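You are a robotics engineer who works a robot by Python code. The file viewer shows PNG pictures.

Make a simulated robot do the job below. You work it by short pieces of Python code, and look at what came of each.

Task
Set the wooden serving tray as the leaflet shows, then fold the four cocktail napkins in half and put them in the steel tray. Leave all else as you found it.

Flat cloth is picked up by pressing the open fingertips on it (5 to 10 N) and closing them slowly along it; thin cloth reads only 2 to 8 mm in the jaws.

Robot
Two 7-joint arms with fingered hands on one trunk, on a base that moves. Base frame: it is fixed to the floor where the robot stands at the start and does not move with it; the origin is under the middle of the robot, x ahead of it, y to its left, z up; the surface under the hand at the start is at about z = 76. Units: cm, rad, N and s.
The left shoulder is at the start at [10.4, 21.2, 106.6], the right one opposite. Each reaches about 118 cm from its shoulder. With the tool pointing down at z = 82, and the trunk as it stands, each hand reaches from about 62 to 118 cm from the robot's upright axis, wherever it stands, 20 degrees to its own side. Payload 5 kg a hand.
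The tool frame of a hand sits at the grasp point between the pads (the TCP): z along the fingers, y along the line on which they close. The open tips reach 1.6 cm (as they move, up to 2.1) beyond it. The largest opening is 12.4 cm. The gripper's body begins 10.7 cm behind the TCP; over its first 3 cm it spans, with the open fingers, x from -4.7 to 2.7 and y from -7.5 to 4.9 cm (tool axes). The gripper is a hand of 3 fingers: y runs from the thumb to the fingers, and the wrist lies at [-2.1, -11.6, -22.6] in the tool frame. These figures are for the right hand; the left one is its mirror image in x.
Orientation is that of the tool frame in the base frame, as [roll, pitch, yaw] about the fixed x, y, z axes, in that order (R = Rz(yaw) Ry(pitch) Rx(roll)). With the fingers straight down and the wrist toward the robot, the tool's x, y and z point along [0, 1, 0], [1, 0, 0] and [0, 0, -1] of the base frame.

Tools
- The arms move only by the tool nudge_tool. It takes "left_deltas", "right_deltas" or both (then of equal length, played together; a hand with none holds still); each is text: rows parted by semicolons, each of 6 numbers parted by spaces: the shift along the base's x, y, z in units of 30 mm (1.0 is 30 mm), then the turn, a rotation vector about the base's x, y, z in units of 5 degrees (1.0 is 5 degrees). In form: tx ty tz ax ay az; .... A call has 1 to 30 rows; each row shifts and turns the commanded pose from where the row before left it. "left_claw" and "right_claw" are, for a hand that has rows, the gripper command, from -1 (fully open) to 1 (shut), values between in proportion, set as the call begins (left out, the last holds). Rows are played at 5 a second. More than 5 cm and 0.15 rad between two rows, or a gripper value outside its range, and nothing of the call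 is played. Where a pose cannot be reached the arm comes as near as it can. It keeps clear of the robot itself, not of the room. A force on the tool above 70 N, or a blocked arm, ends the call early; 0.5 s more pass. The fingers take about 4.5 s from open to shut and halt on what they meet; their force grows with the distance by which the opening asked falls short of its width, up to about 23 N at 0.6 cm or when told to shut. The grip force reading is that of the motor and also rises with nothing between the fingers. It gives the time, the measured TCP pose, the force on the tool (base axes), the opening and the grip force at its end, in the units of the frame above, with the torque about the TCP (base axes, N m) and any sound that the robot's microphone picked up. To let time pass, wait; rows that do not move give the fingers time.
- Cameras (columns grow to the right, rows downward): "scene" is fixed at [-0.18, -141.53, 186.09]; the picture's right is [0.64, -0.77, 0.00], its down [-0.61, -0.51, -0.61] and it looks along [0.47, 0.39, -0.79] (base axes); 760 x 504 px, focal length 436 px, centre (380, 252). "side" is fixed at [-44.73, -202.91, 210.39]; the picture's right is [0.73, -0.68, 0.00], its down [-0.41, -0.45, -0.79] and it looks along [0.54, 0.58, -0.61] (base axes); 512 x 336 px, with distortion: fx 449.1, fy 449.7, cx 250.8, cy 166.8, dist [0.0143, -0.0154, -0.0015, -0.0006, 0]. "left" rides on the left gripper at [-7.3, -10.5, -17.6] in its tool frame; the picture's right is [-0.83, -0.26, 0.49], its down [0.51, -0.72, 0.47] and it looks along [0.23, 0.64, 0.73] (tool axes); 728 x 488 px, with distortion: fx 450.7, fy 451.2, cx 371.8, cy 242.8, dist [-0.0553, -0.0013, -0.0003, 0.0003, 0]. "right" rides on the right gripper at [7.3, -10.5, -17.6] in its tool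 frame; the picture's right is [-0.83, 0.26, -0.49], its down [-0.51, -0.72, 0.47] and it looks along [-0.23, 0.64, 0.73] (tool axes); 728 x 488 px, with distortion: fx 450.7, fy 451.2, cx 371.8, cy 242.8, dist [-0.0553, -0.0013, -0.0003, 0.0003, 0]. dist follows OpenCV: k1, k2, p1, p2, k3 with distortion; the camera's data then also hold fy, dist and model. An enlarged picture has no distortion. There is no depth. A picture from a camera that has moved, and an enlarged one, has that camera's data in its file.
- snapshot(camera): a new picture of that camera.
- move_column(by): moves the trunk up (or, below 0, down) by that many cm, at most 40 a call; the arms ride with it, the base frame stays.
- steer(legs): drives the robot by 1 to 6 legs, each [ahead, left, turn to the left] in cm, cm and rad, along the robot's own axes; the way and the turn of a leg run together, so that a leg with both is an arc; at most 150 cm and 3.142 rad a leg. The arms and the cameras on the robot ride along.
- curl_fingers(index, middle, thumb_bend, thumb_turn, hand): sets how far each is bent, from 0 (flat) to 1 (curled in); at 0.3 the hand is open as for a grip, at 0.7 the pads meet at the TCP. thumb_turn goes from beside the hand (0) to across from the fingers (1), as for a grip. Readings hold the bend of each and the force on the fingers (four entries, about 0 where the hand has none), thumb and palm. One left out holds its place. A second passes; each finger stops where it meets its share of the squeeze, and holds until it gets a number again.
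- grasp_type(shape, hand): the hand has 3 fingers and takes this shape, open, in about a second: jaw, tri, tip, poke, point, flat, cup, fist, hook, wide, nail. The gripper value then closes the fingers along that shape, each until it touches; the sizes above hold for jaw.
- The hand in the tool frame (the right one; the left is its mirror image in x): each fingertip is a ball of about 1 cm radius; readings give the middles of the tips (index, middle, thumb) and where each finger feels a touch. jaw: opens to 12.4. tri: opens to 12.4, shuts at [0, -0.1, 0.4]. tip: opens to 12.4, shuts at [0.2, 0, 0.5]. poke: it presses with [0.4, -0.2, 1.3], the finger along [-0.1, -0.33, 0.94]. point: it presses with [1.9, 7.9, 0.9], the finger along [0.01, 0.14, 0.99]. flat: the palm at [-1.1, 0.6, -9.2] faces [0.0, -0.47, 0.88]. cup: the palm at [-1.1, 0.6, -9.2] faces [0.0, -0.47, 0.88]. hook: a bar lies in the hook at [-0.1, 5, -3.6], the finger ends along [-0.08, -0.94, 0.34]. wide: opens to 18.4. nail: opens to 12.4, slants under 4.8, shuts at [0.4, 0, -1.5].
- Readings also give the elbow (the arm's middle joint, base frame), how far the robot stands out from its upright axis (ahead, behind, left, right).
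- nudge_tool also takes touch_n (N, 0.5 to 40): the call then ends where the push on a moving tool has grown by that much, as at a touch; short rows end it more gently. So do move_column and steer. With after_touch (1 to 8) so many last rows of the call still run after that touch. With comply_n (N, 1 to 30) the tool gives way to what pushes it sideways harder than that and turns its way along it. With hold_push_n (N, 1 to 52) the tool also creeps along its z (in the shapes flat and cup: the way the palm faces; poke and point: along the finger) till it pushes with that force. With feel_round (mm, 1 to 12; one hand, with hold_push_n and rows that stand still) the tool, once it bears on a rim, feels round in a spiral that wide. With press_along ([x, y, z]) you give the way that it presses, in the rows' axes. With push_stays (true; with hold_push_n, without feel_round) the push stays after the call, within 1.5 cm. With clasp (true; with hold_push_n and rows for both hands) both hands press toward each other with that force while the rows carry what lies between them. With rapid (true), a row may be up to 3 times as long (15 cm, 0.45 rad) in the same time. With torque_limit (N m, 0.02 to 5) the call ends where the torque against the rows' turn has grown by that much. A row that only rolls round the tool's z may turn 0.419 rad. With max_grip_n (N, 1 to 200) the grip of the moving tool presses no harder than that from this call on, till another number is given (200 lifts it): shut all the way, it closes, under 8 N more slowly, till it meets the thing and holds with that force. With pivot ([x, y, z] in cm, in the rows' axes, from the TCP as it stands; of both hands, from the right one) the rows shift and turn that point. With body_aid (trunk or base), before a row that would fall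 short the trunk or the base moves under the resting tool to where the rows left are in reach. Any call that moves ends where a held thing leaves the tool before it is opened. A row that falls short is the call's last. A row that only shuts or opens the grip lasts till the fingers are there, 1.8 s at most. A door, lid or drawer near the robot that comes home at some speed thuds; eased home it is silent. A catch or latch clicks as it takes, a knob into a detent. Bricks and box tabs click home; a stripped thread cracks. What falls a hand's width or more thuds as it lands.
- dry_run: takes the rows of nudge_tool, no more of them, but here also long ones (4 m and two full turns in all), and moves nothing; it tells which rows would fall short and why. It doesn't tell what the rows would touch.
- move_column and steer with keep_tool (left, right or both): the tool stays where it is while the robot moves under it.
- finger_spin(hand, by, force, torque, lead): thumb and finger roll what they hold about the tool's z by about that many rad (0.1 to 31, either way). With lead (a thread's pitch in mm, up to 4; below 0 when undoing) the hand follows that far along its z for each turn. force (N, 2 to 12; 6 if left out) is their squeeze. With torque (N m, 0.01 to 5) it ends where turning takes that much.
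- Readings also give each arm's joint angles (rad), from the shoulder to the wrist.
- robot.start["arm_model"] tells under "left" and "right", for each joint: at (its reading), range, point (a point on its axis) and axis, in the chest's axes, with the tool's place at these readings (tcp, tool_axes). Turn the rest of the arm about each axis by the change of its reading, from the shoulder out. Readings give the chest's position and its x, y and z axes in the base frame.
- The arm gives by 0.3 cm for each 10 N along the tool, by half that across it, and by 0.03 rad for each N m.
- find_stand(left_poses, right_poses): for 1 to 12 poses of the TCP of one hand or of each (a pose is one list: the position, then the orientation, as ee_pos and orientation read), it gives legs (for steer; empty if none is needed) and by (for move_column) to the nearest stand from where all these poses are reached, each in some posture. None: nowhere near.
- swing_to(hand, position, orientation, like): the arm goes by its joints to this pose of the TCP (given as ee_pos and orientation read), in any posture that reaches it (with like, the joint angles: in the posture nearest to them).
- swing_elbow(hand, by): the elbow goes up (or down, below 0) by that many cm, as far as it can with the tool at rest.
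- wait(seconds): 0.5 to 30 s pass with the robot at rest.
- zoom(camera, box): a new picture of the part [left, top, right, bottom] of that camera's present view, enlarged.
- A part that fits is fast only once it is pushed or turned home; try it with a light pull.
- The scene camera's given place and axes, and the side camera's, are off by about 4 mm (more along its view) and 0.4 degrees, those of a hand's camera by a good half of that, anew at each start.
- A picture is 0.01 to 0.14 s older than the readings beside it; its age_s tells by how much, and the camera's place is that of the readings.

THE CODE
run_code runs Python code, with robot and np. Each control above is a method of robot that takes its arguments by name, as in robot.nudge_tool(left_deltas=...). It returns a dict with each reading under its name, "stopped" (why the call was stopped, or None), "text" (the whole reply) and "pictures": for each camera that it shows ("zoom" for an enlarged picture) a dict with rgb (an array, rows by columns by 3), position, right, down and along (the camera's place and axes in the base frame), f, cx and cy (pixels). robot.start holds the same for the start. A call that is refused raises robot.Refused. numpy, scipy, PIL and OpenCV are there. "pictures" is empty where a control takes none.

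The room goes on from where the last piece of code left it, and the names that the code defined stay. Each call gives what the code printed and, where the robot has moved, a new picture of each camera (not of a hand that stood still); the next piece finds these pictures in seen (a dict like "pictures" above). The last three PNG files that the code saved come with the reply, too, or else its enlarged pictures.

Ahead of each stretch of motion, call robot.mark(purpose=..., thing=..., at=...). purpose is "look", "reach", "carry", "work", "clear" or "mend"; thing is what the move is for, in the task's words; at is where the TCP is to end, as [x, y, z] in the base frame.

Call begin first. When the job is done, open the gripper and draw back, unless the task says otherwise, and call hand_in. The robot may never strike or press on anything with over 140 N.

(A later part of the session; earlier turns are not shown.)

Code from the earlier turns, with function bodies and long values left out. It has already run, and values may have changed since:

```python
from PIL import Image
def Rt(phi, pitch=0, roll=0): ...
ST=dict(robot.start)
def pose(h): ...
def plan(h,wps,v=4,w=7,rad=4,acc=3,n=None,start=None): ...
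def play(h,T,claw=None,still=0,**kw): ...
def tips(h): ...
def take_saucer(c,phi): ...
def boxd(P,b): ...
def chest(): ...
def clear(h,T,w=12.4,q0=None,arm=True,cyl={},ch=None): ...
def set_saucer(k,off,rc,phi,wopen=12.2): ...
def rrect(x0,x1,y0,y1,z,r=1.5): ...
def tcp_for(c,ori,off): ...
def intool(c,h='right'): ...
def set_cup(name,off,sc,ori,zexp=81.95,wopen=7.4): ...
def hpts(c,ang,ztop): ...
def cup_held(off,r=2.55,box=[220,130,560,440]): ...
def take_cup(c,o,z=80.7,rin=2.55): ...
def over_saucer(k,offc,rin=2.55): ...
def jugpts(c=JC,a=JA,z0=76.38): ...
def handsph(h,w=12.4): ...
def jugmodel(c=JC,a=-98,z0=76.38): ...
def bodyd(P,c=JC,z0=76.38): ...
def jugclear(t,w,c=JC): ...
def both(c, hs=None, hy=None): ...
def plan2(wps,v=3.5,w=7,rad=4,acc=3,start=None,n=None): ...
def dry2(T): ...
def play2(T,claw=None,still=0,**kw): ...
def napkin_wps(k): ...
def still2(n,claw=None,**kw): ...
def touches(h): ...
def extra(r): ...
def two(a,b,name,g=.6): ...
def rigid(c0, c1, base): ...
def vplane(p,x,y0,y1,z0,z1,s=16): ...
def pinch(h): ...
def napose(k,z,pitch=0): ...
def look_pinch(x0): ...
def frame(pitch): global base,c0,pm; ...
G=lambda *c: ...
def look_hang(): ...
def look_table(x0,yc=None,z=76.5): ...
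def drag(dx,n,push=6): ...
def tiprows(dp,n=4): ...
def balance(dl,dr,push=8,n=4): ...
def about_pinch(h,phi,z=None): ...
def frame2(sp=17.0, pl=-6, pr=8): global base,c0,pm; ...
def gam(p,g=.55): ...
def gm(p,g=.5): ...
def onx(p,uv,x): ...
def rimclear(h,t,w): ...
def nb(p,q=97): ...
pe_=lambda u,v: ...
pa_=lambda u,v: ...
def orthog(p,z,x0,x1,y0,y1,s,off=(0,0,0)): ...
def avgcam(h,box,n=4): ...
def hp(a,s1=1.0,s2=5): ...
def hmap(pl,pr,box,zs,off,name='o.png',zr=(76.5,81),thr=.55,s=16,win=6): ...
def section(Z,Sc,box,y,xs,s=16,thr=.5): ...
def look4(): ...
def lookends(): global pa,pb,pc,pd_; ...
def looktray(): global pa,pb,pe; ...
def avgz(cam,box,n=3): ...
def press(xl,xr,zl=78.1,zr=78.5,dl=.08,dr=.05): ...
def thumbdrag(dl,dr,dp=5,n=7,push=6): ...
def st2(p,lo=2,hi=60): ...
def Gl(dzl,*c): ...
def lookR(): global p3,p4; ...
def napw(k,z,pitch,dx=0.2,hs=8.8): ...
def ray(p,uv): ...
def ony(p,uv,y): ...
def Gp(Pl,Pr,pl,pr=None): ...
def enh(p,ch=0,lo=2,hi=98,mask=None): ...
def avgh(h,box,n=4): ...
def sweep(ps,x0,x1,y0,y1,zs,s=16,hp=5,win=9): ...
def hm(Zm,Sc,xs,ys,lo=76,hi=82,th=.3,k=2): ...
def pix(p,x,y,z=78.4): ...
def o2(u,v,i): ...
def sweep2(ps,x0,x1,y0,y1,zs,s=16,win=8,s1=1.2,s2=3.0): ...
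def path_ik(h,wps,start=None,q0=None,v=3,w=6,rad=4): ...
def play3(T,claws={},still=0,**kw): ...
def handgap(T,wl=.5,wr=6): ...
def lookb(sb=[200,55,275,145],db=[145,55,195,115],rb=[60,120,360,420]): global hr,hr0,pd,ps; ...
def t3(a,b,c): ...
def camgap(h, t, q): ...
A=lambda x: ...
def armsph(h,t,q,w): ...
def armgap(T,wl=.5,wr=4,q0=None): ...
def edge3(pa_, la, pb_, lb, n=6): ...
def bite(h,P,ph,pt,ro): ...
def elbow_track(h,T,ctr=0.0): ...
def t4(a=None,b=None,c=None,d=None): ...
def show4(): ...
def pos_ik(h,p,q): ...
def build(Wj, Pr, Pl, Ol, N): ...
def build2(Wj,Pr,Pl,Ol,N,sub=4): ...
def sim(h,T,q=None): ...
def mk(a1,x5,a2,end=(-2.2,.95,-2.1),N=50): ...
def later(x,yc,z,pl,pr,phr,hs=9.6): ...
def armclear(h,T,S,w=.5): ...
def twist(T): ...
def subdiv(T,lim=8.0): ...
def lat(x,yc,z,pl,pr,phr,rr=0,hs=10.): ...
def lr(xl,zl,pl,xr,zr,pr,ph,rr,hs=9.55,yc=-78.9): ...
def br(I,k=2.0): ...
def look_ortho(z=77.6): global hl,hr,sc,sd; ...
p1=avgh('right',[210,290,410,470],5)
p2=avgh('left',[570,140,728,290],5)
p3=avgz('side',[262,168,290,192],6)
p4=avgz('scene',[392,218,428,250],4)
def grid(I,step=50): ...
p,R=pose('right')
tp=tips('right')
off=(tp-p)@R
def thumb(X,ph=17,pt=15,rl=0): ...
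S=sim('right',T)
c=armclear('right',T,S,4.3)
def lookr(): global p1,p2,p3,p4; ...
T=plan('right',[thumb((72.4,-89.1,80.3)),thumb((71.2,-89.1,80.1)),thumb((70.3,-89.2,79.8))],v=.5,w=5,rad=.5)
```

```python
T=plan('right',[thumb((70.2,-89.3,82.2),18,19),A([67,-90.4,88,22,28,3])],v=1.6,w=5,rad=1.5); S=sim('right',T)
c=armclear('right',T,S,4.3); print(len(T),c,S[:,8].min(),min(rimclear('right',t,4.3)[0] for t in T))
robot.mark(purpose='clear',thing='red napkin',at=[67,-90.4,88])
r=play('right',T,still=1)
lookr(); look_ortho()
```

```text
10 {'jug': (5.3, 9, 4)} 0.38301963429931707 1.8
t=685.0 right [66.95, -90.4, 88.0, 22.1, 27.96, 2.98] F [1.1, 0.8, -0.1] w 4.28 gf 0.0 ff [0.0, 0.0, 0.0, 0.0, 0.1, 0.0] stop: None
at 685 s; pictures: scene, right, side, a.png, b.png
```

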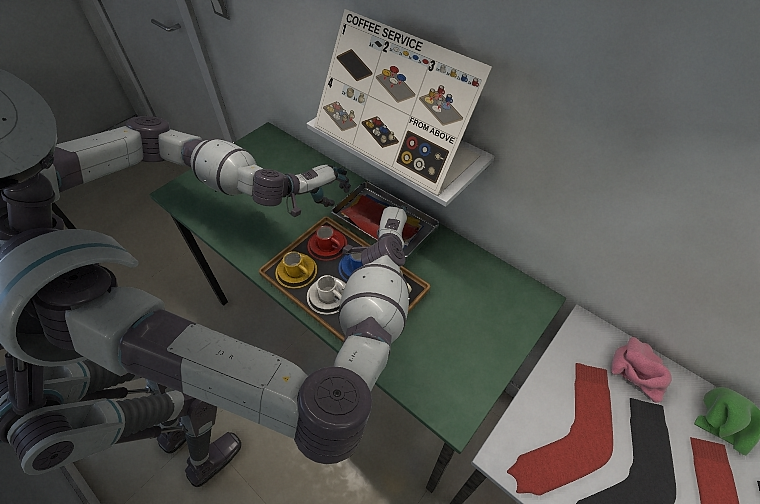

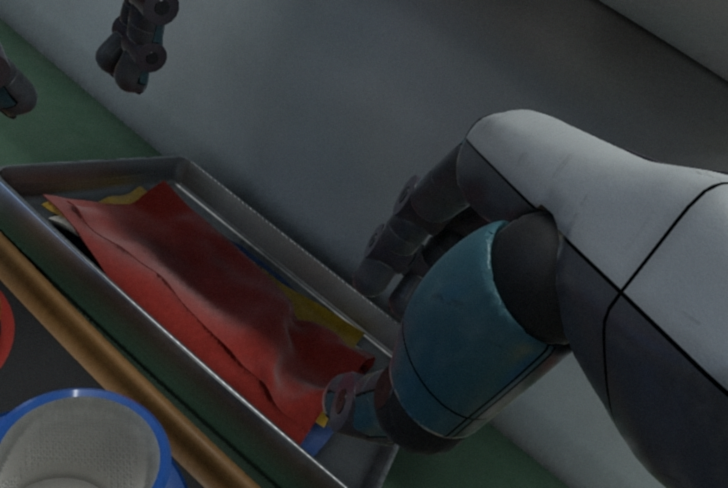

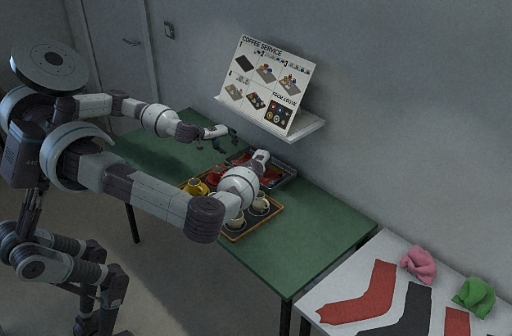

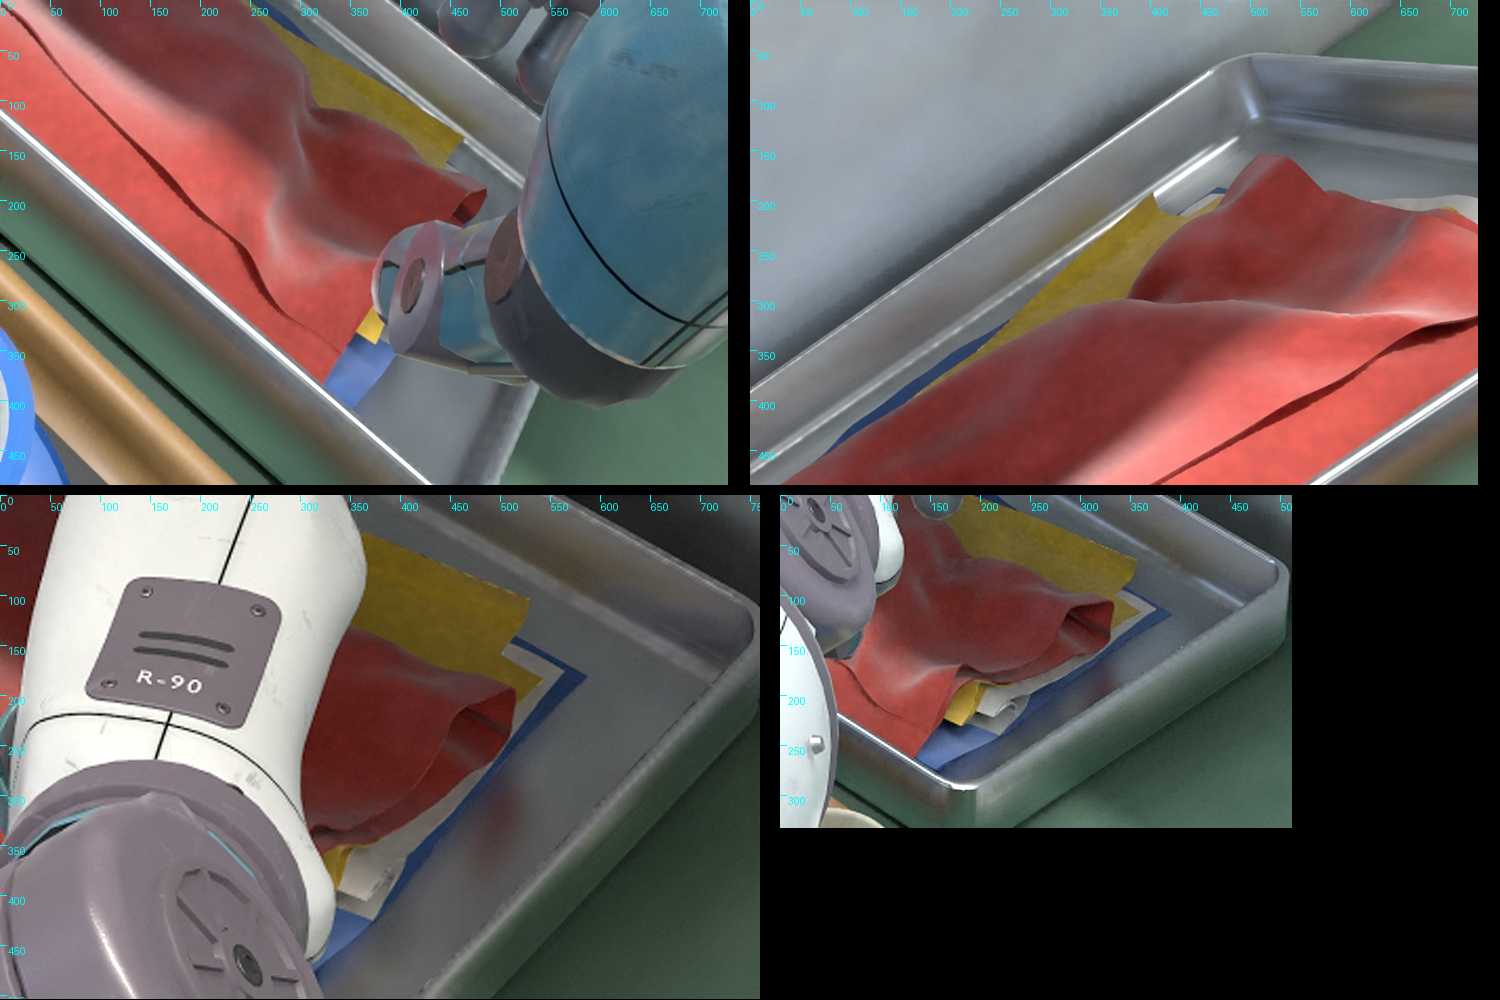

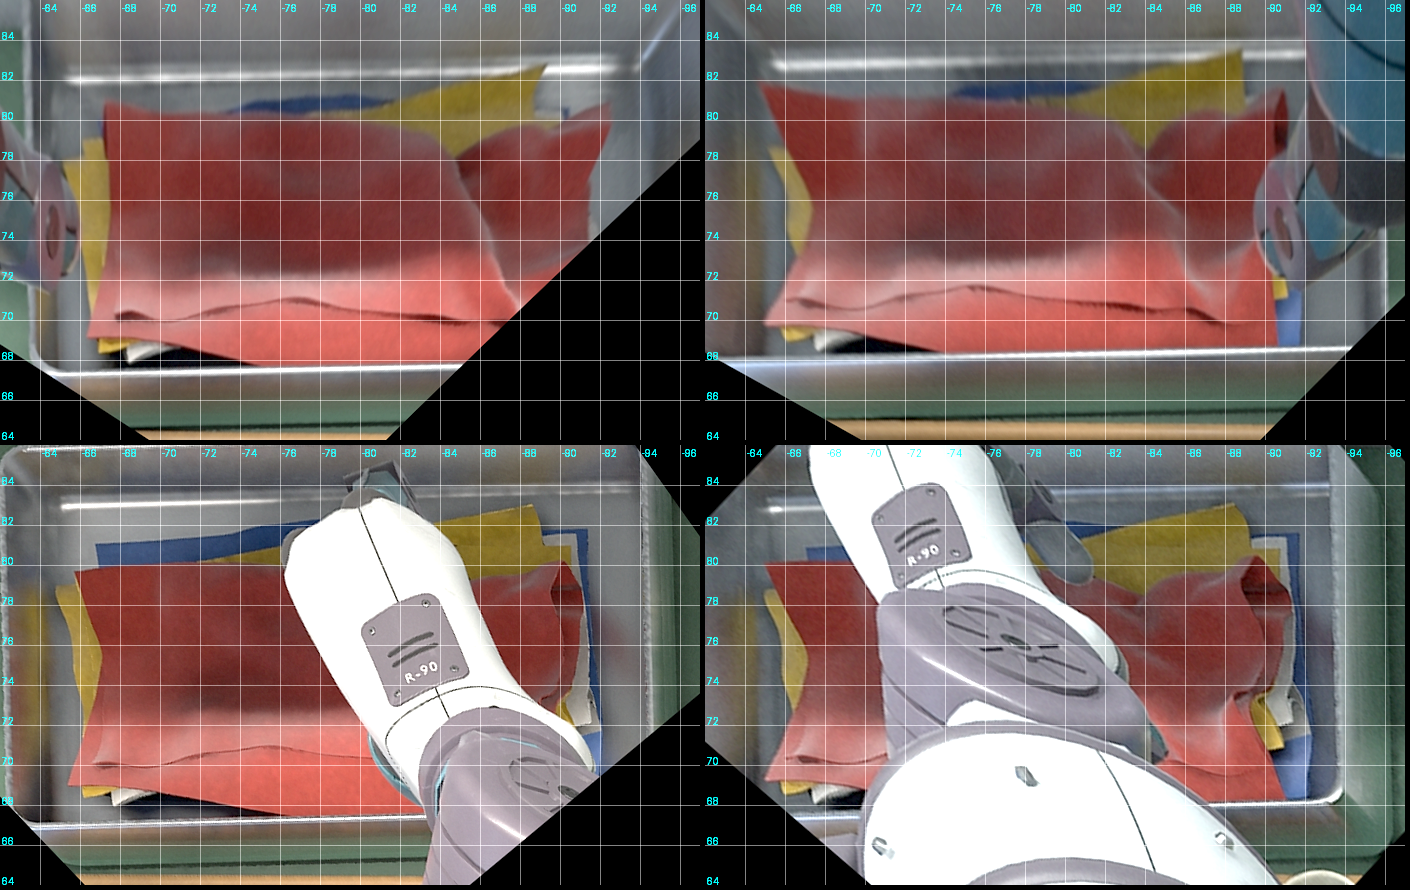

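```python
W=[{'left':A([60,-63,93.5,-10,28,0]),'right':A([60,-92,93.5,20,26,2])},{'left':A([50,-48,102,-10,22,0]),'right':A([50,-101,102,14,20,0])}]
TG=plan2(W,v=2,w=5,rad=4); SR=sim('right',TG['right']); SL=sim('left',TG['left'])
print(len(SR),SR[:,8].min(),SL[:,8].min(),np.abs(np.diff(SR[:,:7],axis=0)).max())
for w,sl in((7,slice(0,6)),(12.4,slice(4,None))):
    print(w,armclear('right',TG['right'][sl],SR[sl],w),armclear('left',TG['left'][sl],SL[sl],w))
print(SR[-1],SL[-1],camgap('left',TG['left'][-1],SL[-1,:7]),camgap('right',TG['right'][-1],SR[-1,:7]))
print(dry2(TG))
```

```text
18 0.2757786413154597 0.026884807851095704 0.05734999107579952
7 {'jug': (4.5, 2, 3), 'bh': (5.4, 2, 2)} {'rcup': (5.2, 0, 3)}
12.4 {'jug': (2.6, 0, 2), 'bcup': (5.9, 0, 2), 'bh': (4.5, 0, 2), 'shelf': (5.0, 6, 9)} {'rcup': (5.9, 0, 2), 'br1': (5.9, 2, 9), 'shelf': (5.2, 5, 9)}
[   1.92    1.76   -1.47    2.21   -1.93    0.55   -2.73    0.      0.28   -8.65 -123.78  122.11] [  1.79   0.88  -1.33   2.49   0.46  -1.5    1.35   0.     0.03  27.87   1.13 112.16] 9.6 8.1
every row is in reach
left fingertips at the last pose, as now bent (base frame): [[52.8, -49.4, 102.7], [53.3, -46.9, 102.7], [47.3, -47.5, 100.4]]
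right fingertips at the last pose, as now bent (base frame): [[52.8, -99.5, 102.5], [53.4, -101.8, 102.5], [47.2, -101.7, 100.6]]
at 685 s; pictures: scene, side
```

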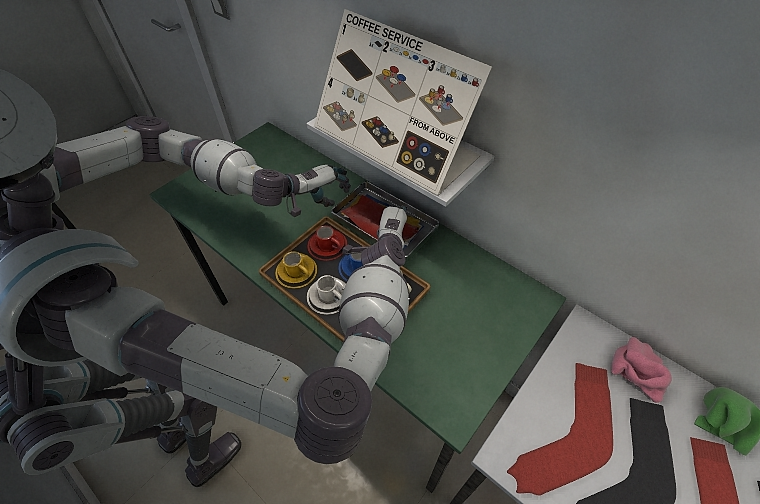

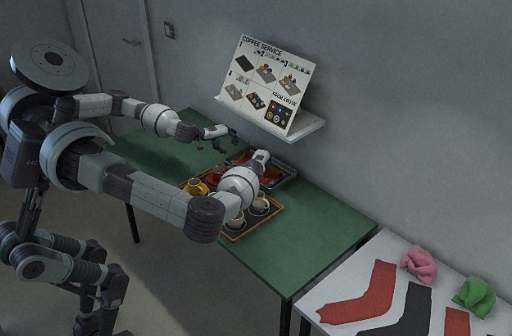

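```python
W=[{'left':A([60.5,-62,93.5,-10,26,0]),'right':A([60,-91.5,94,20,26,2])},{'left':A([54,-42,102,-10,14,0]),'right':A([50,-101,102,14,20,0])}]
TG=plan2(W,v=2.2,w=5,rad=4); SR=sim('right',TG['right']); SL=sim('left',TG['left'])
cr=armclear('right',TG['right'][4:],SR[4:],12.4); cL=armclear('left',TG['left'][4:],SL[4:],12.4); print(len(SR),SR[:,8].min(),SL[:,8].min(),cr,cL)
if min(v[0] for v in list(cr.values())+list(cL.values()))>2:
    robot.mark(purpose='clear',thing='steel tray',at=[50,-101,102])
    r=play3(TG,claws={'left':-1,'right':-1},still=1)
    a=avgz('scene',[320,170,450,265],2); b=avgz('side',[215,135,305,195],3); c=avgz('side',[160,155,295,250],2); d=avgz('scene',[255,205,440,360],2)
    I=Image.new('RGB',(1530,1010)); I.paste(gm(a,.6),(0,0)); I.paste(gm(b,.6).resize((768,500),Image.BICUBIC),(760,0)); I.paste(gm(d,.6),(0,505)); I.paste(gm(c,.6).resize((768,500),Image.BICUBIC),(760,505)); I.save('a.png')
```

```text
18 0.2758309331719033 0.15737232322294537 {'jug': (3.1, 0, 2), 'bh': (4.9, 0, 2), 'shelf': (4.7, 5, 9)} {'shelf': (5.3, 4, 9), 'br1': (5.5, 2, 9)}
t=689.0 left [54.07, -41.97, 101.97, -10.02, 14.47, 0.24] F [-0.2, 0.3, -0.1] w 11.6 gf 0.0 ff [0.0, 0.0, 0.1, 0.0, 0.1, 0.0] stop: None
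t=689.0 right [50.02, -101.01, 101.96, 14.22, 20.03, 0.18] F [1.4, 0.4, -0.3] w 12.0 gf 0.1 ff [0.0, 0.0, 0.0, 0.0, 0.0, 0.0] stop: None
at 690 s; pictures: scene, right, left, side, a.png
```

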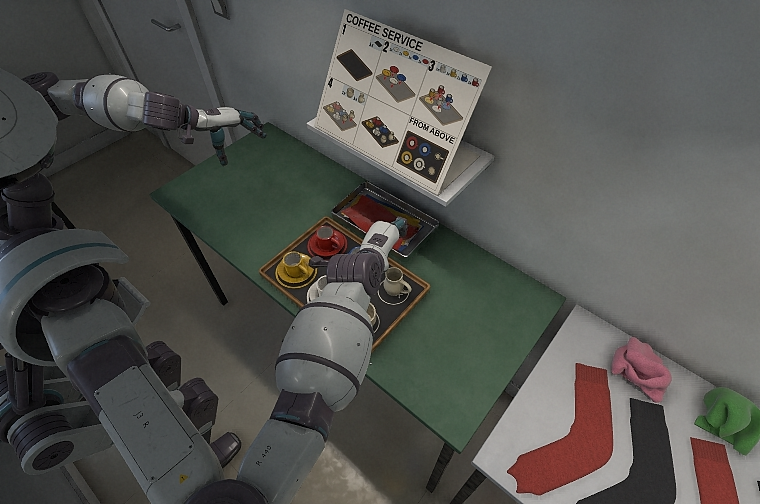

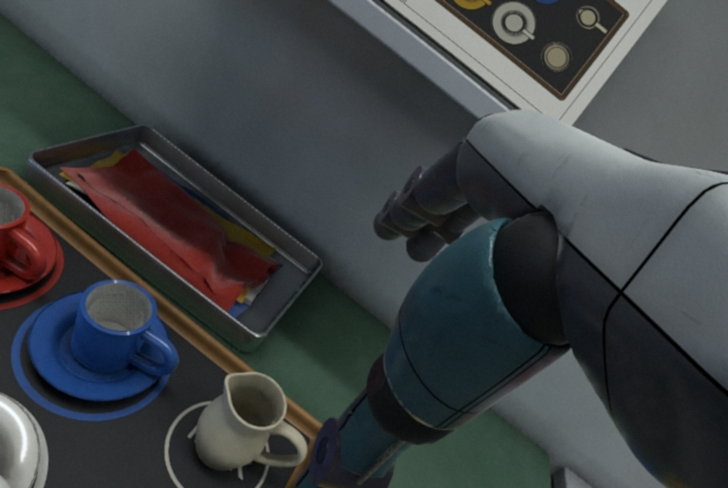

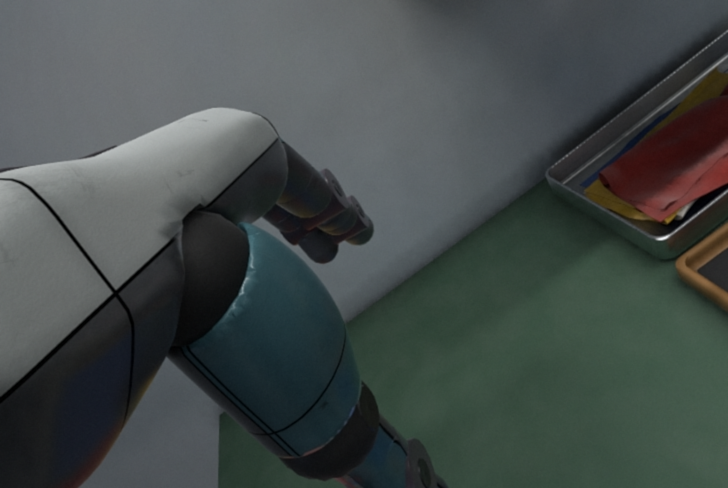

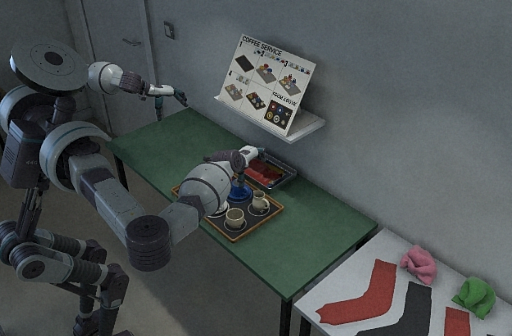

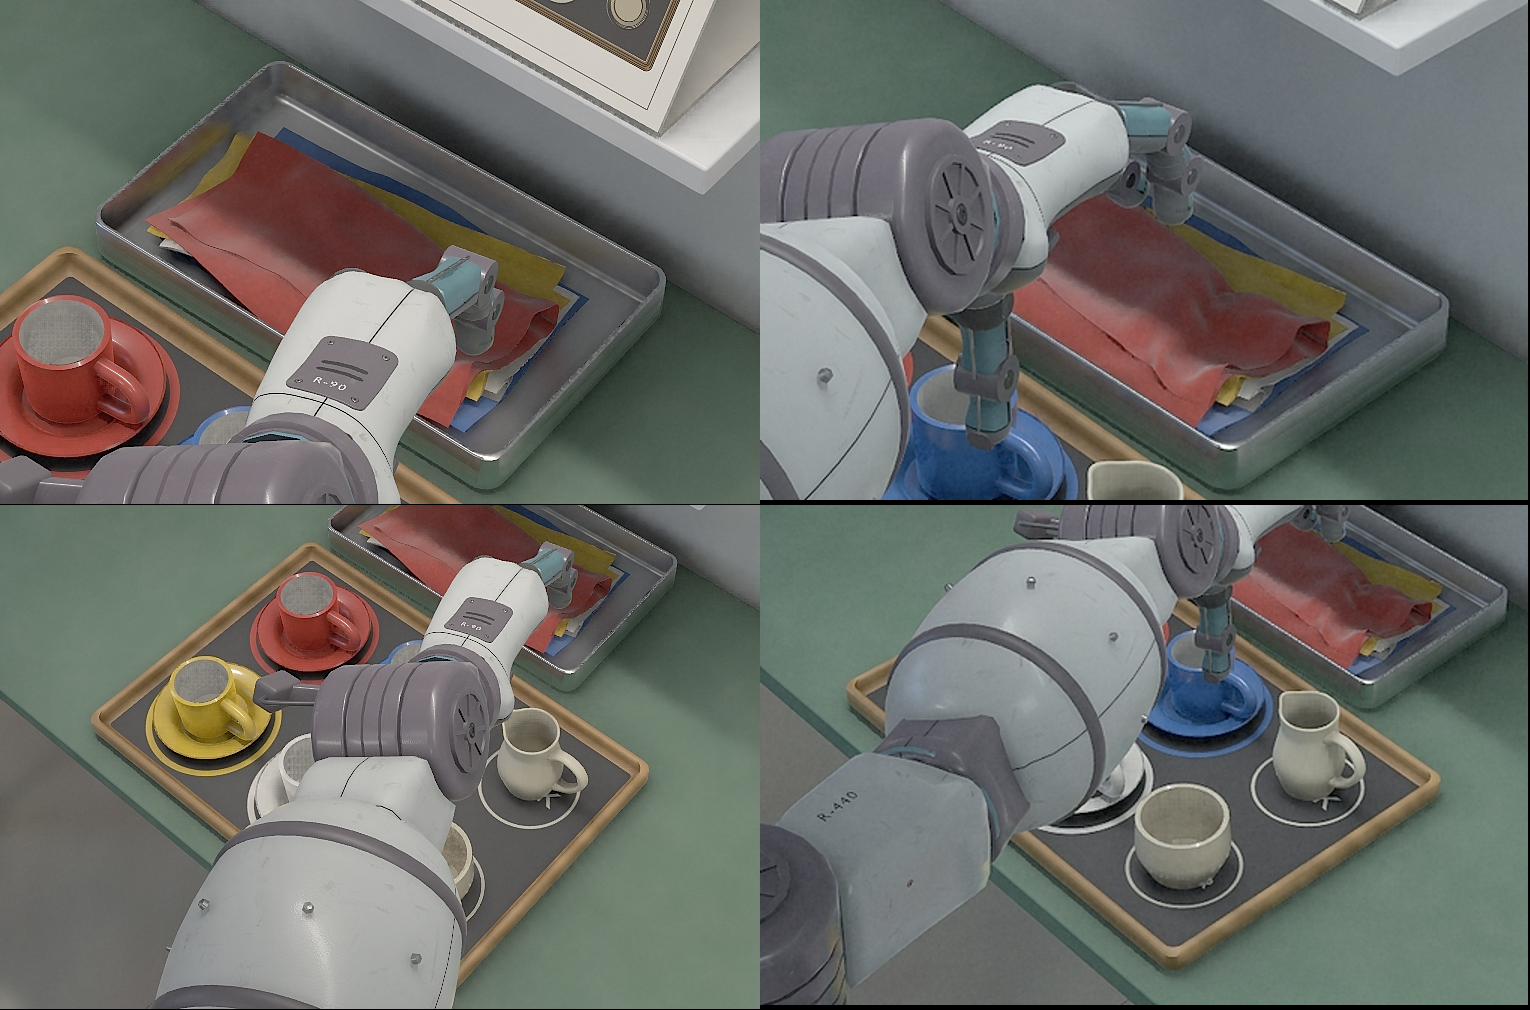

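```python
lf=avgz('scene',[305,5,500,200],2)
st=robot.start['pictures']['scene']; now=robot.snapshot(camera='scene')['pictures']['scene']
hr=avgh('right',[0,100,380,400],3)
I=Image.new('RGB',(1520,1010)); I.paste(gm(st,.7),(0,0)); I.paste(gm(now,.7),(760,0)); I.paste(gm(lf,.8),(0,505)); I.paste(nb(hr,99),(760,505)); I.save('a.png')
avl=avgz('scene',[385,115,465,195],3); gm(avl,.8).save('b.png')
```

```text
at 693 s; pictures: a.png, b.png
```

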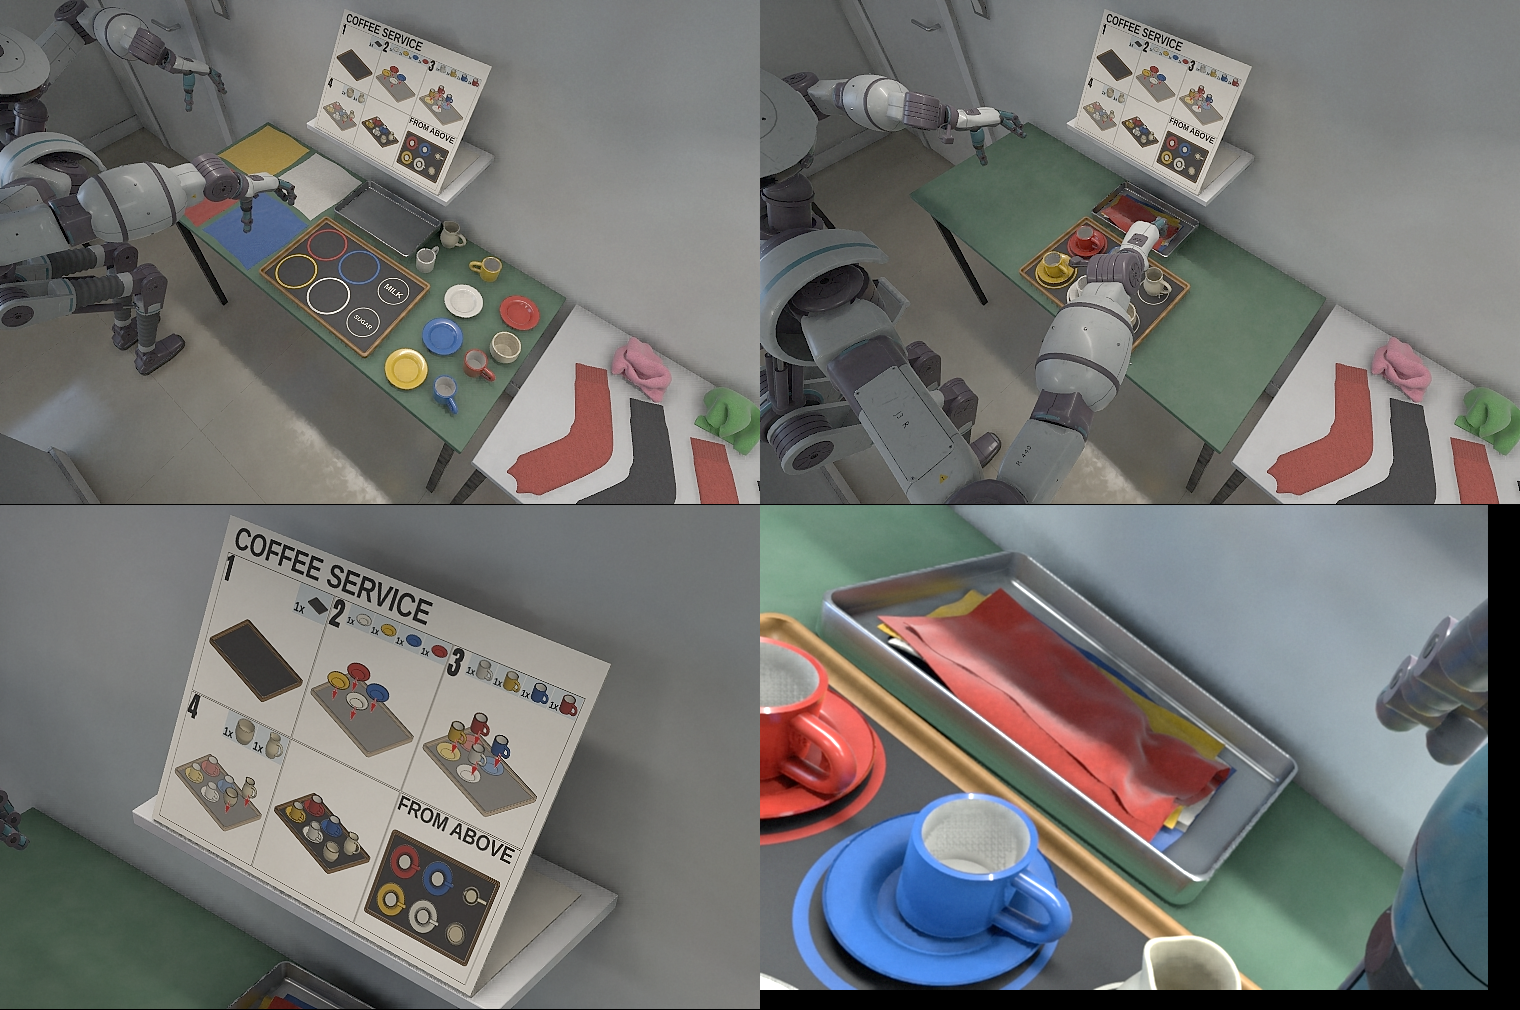

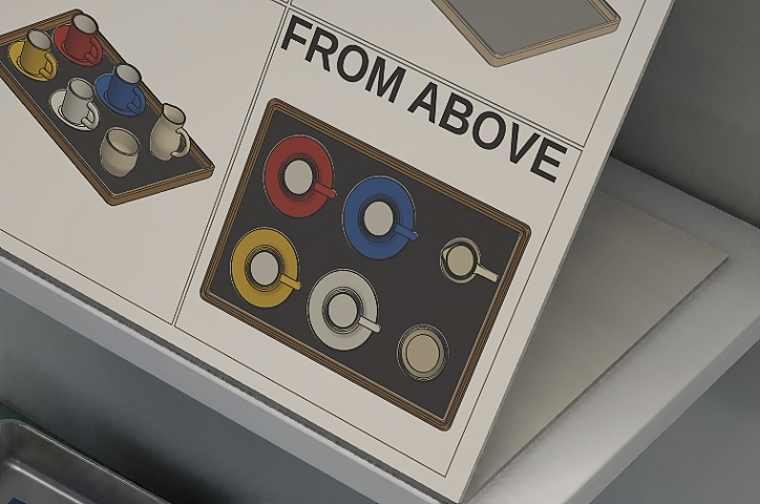

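Request:
hand_in()

```text
Handed in.
```

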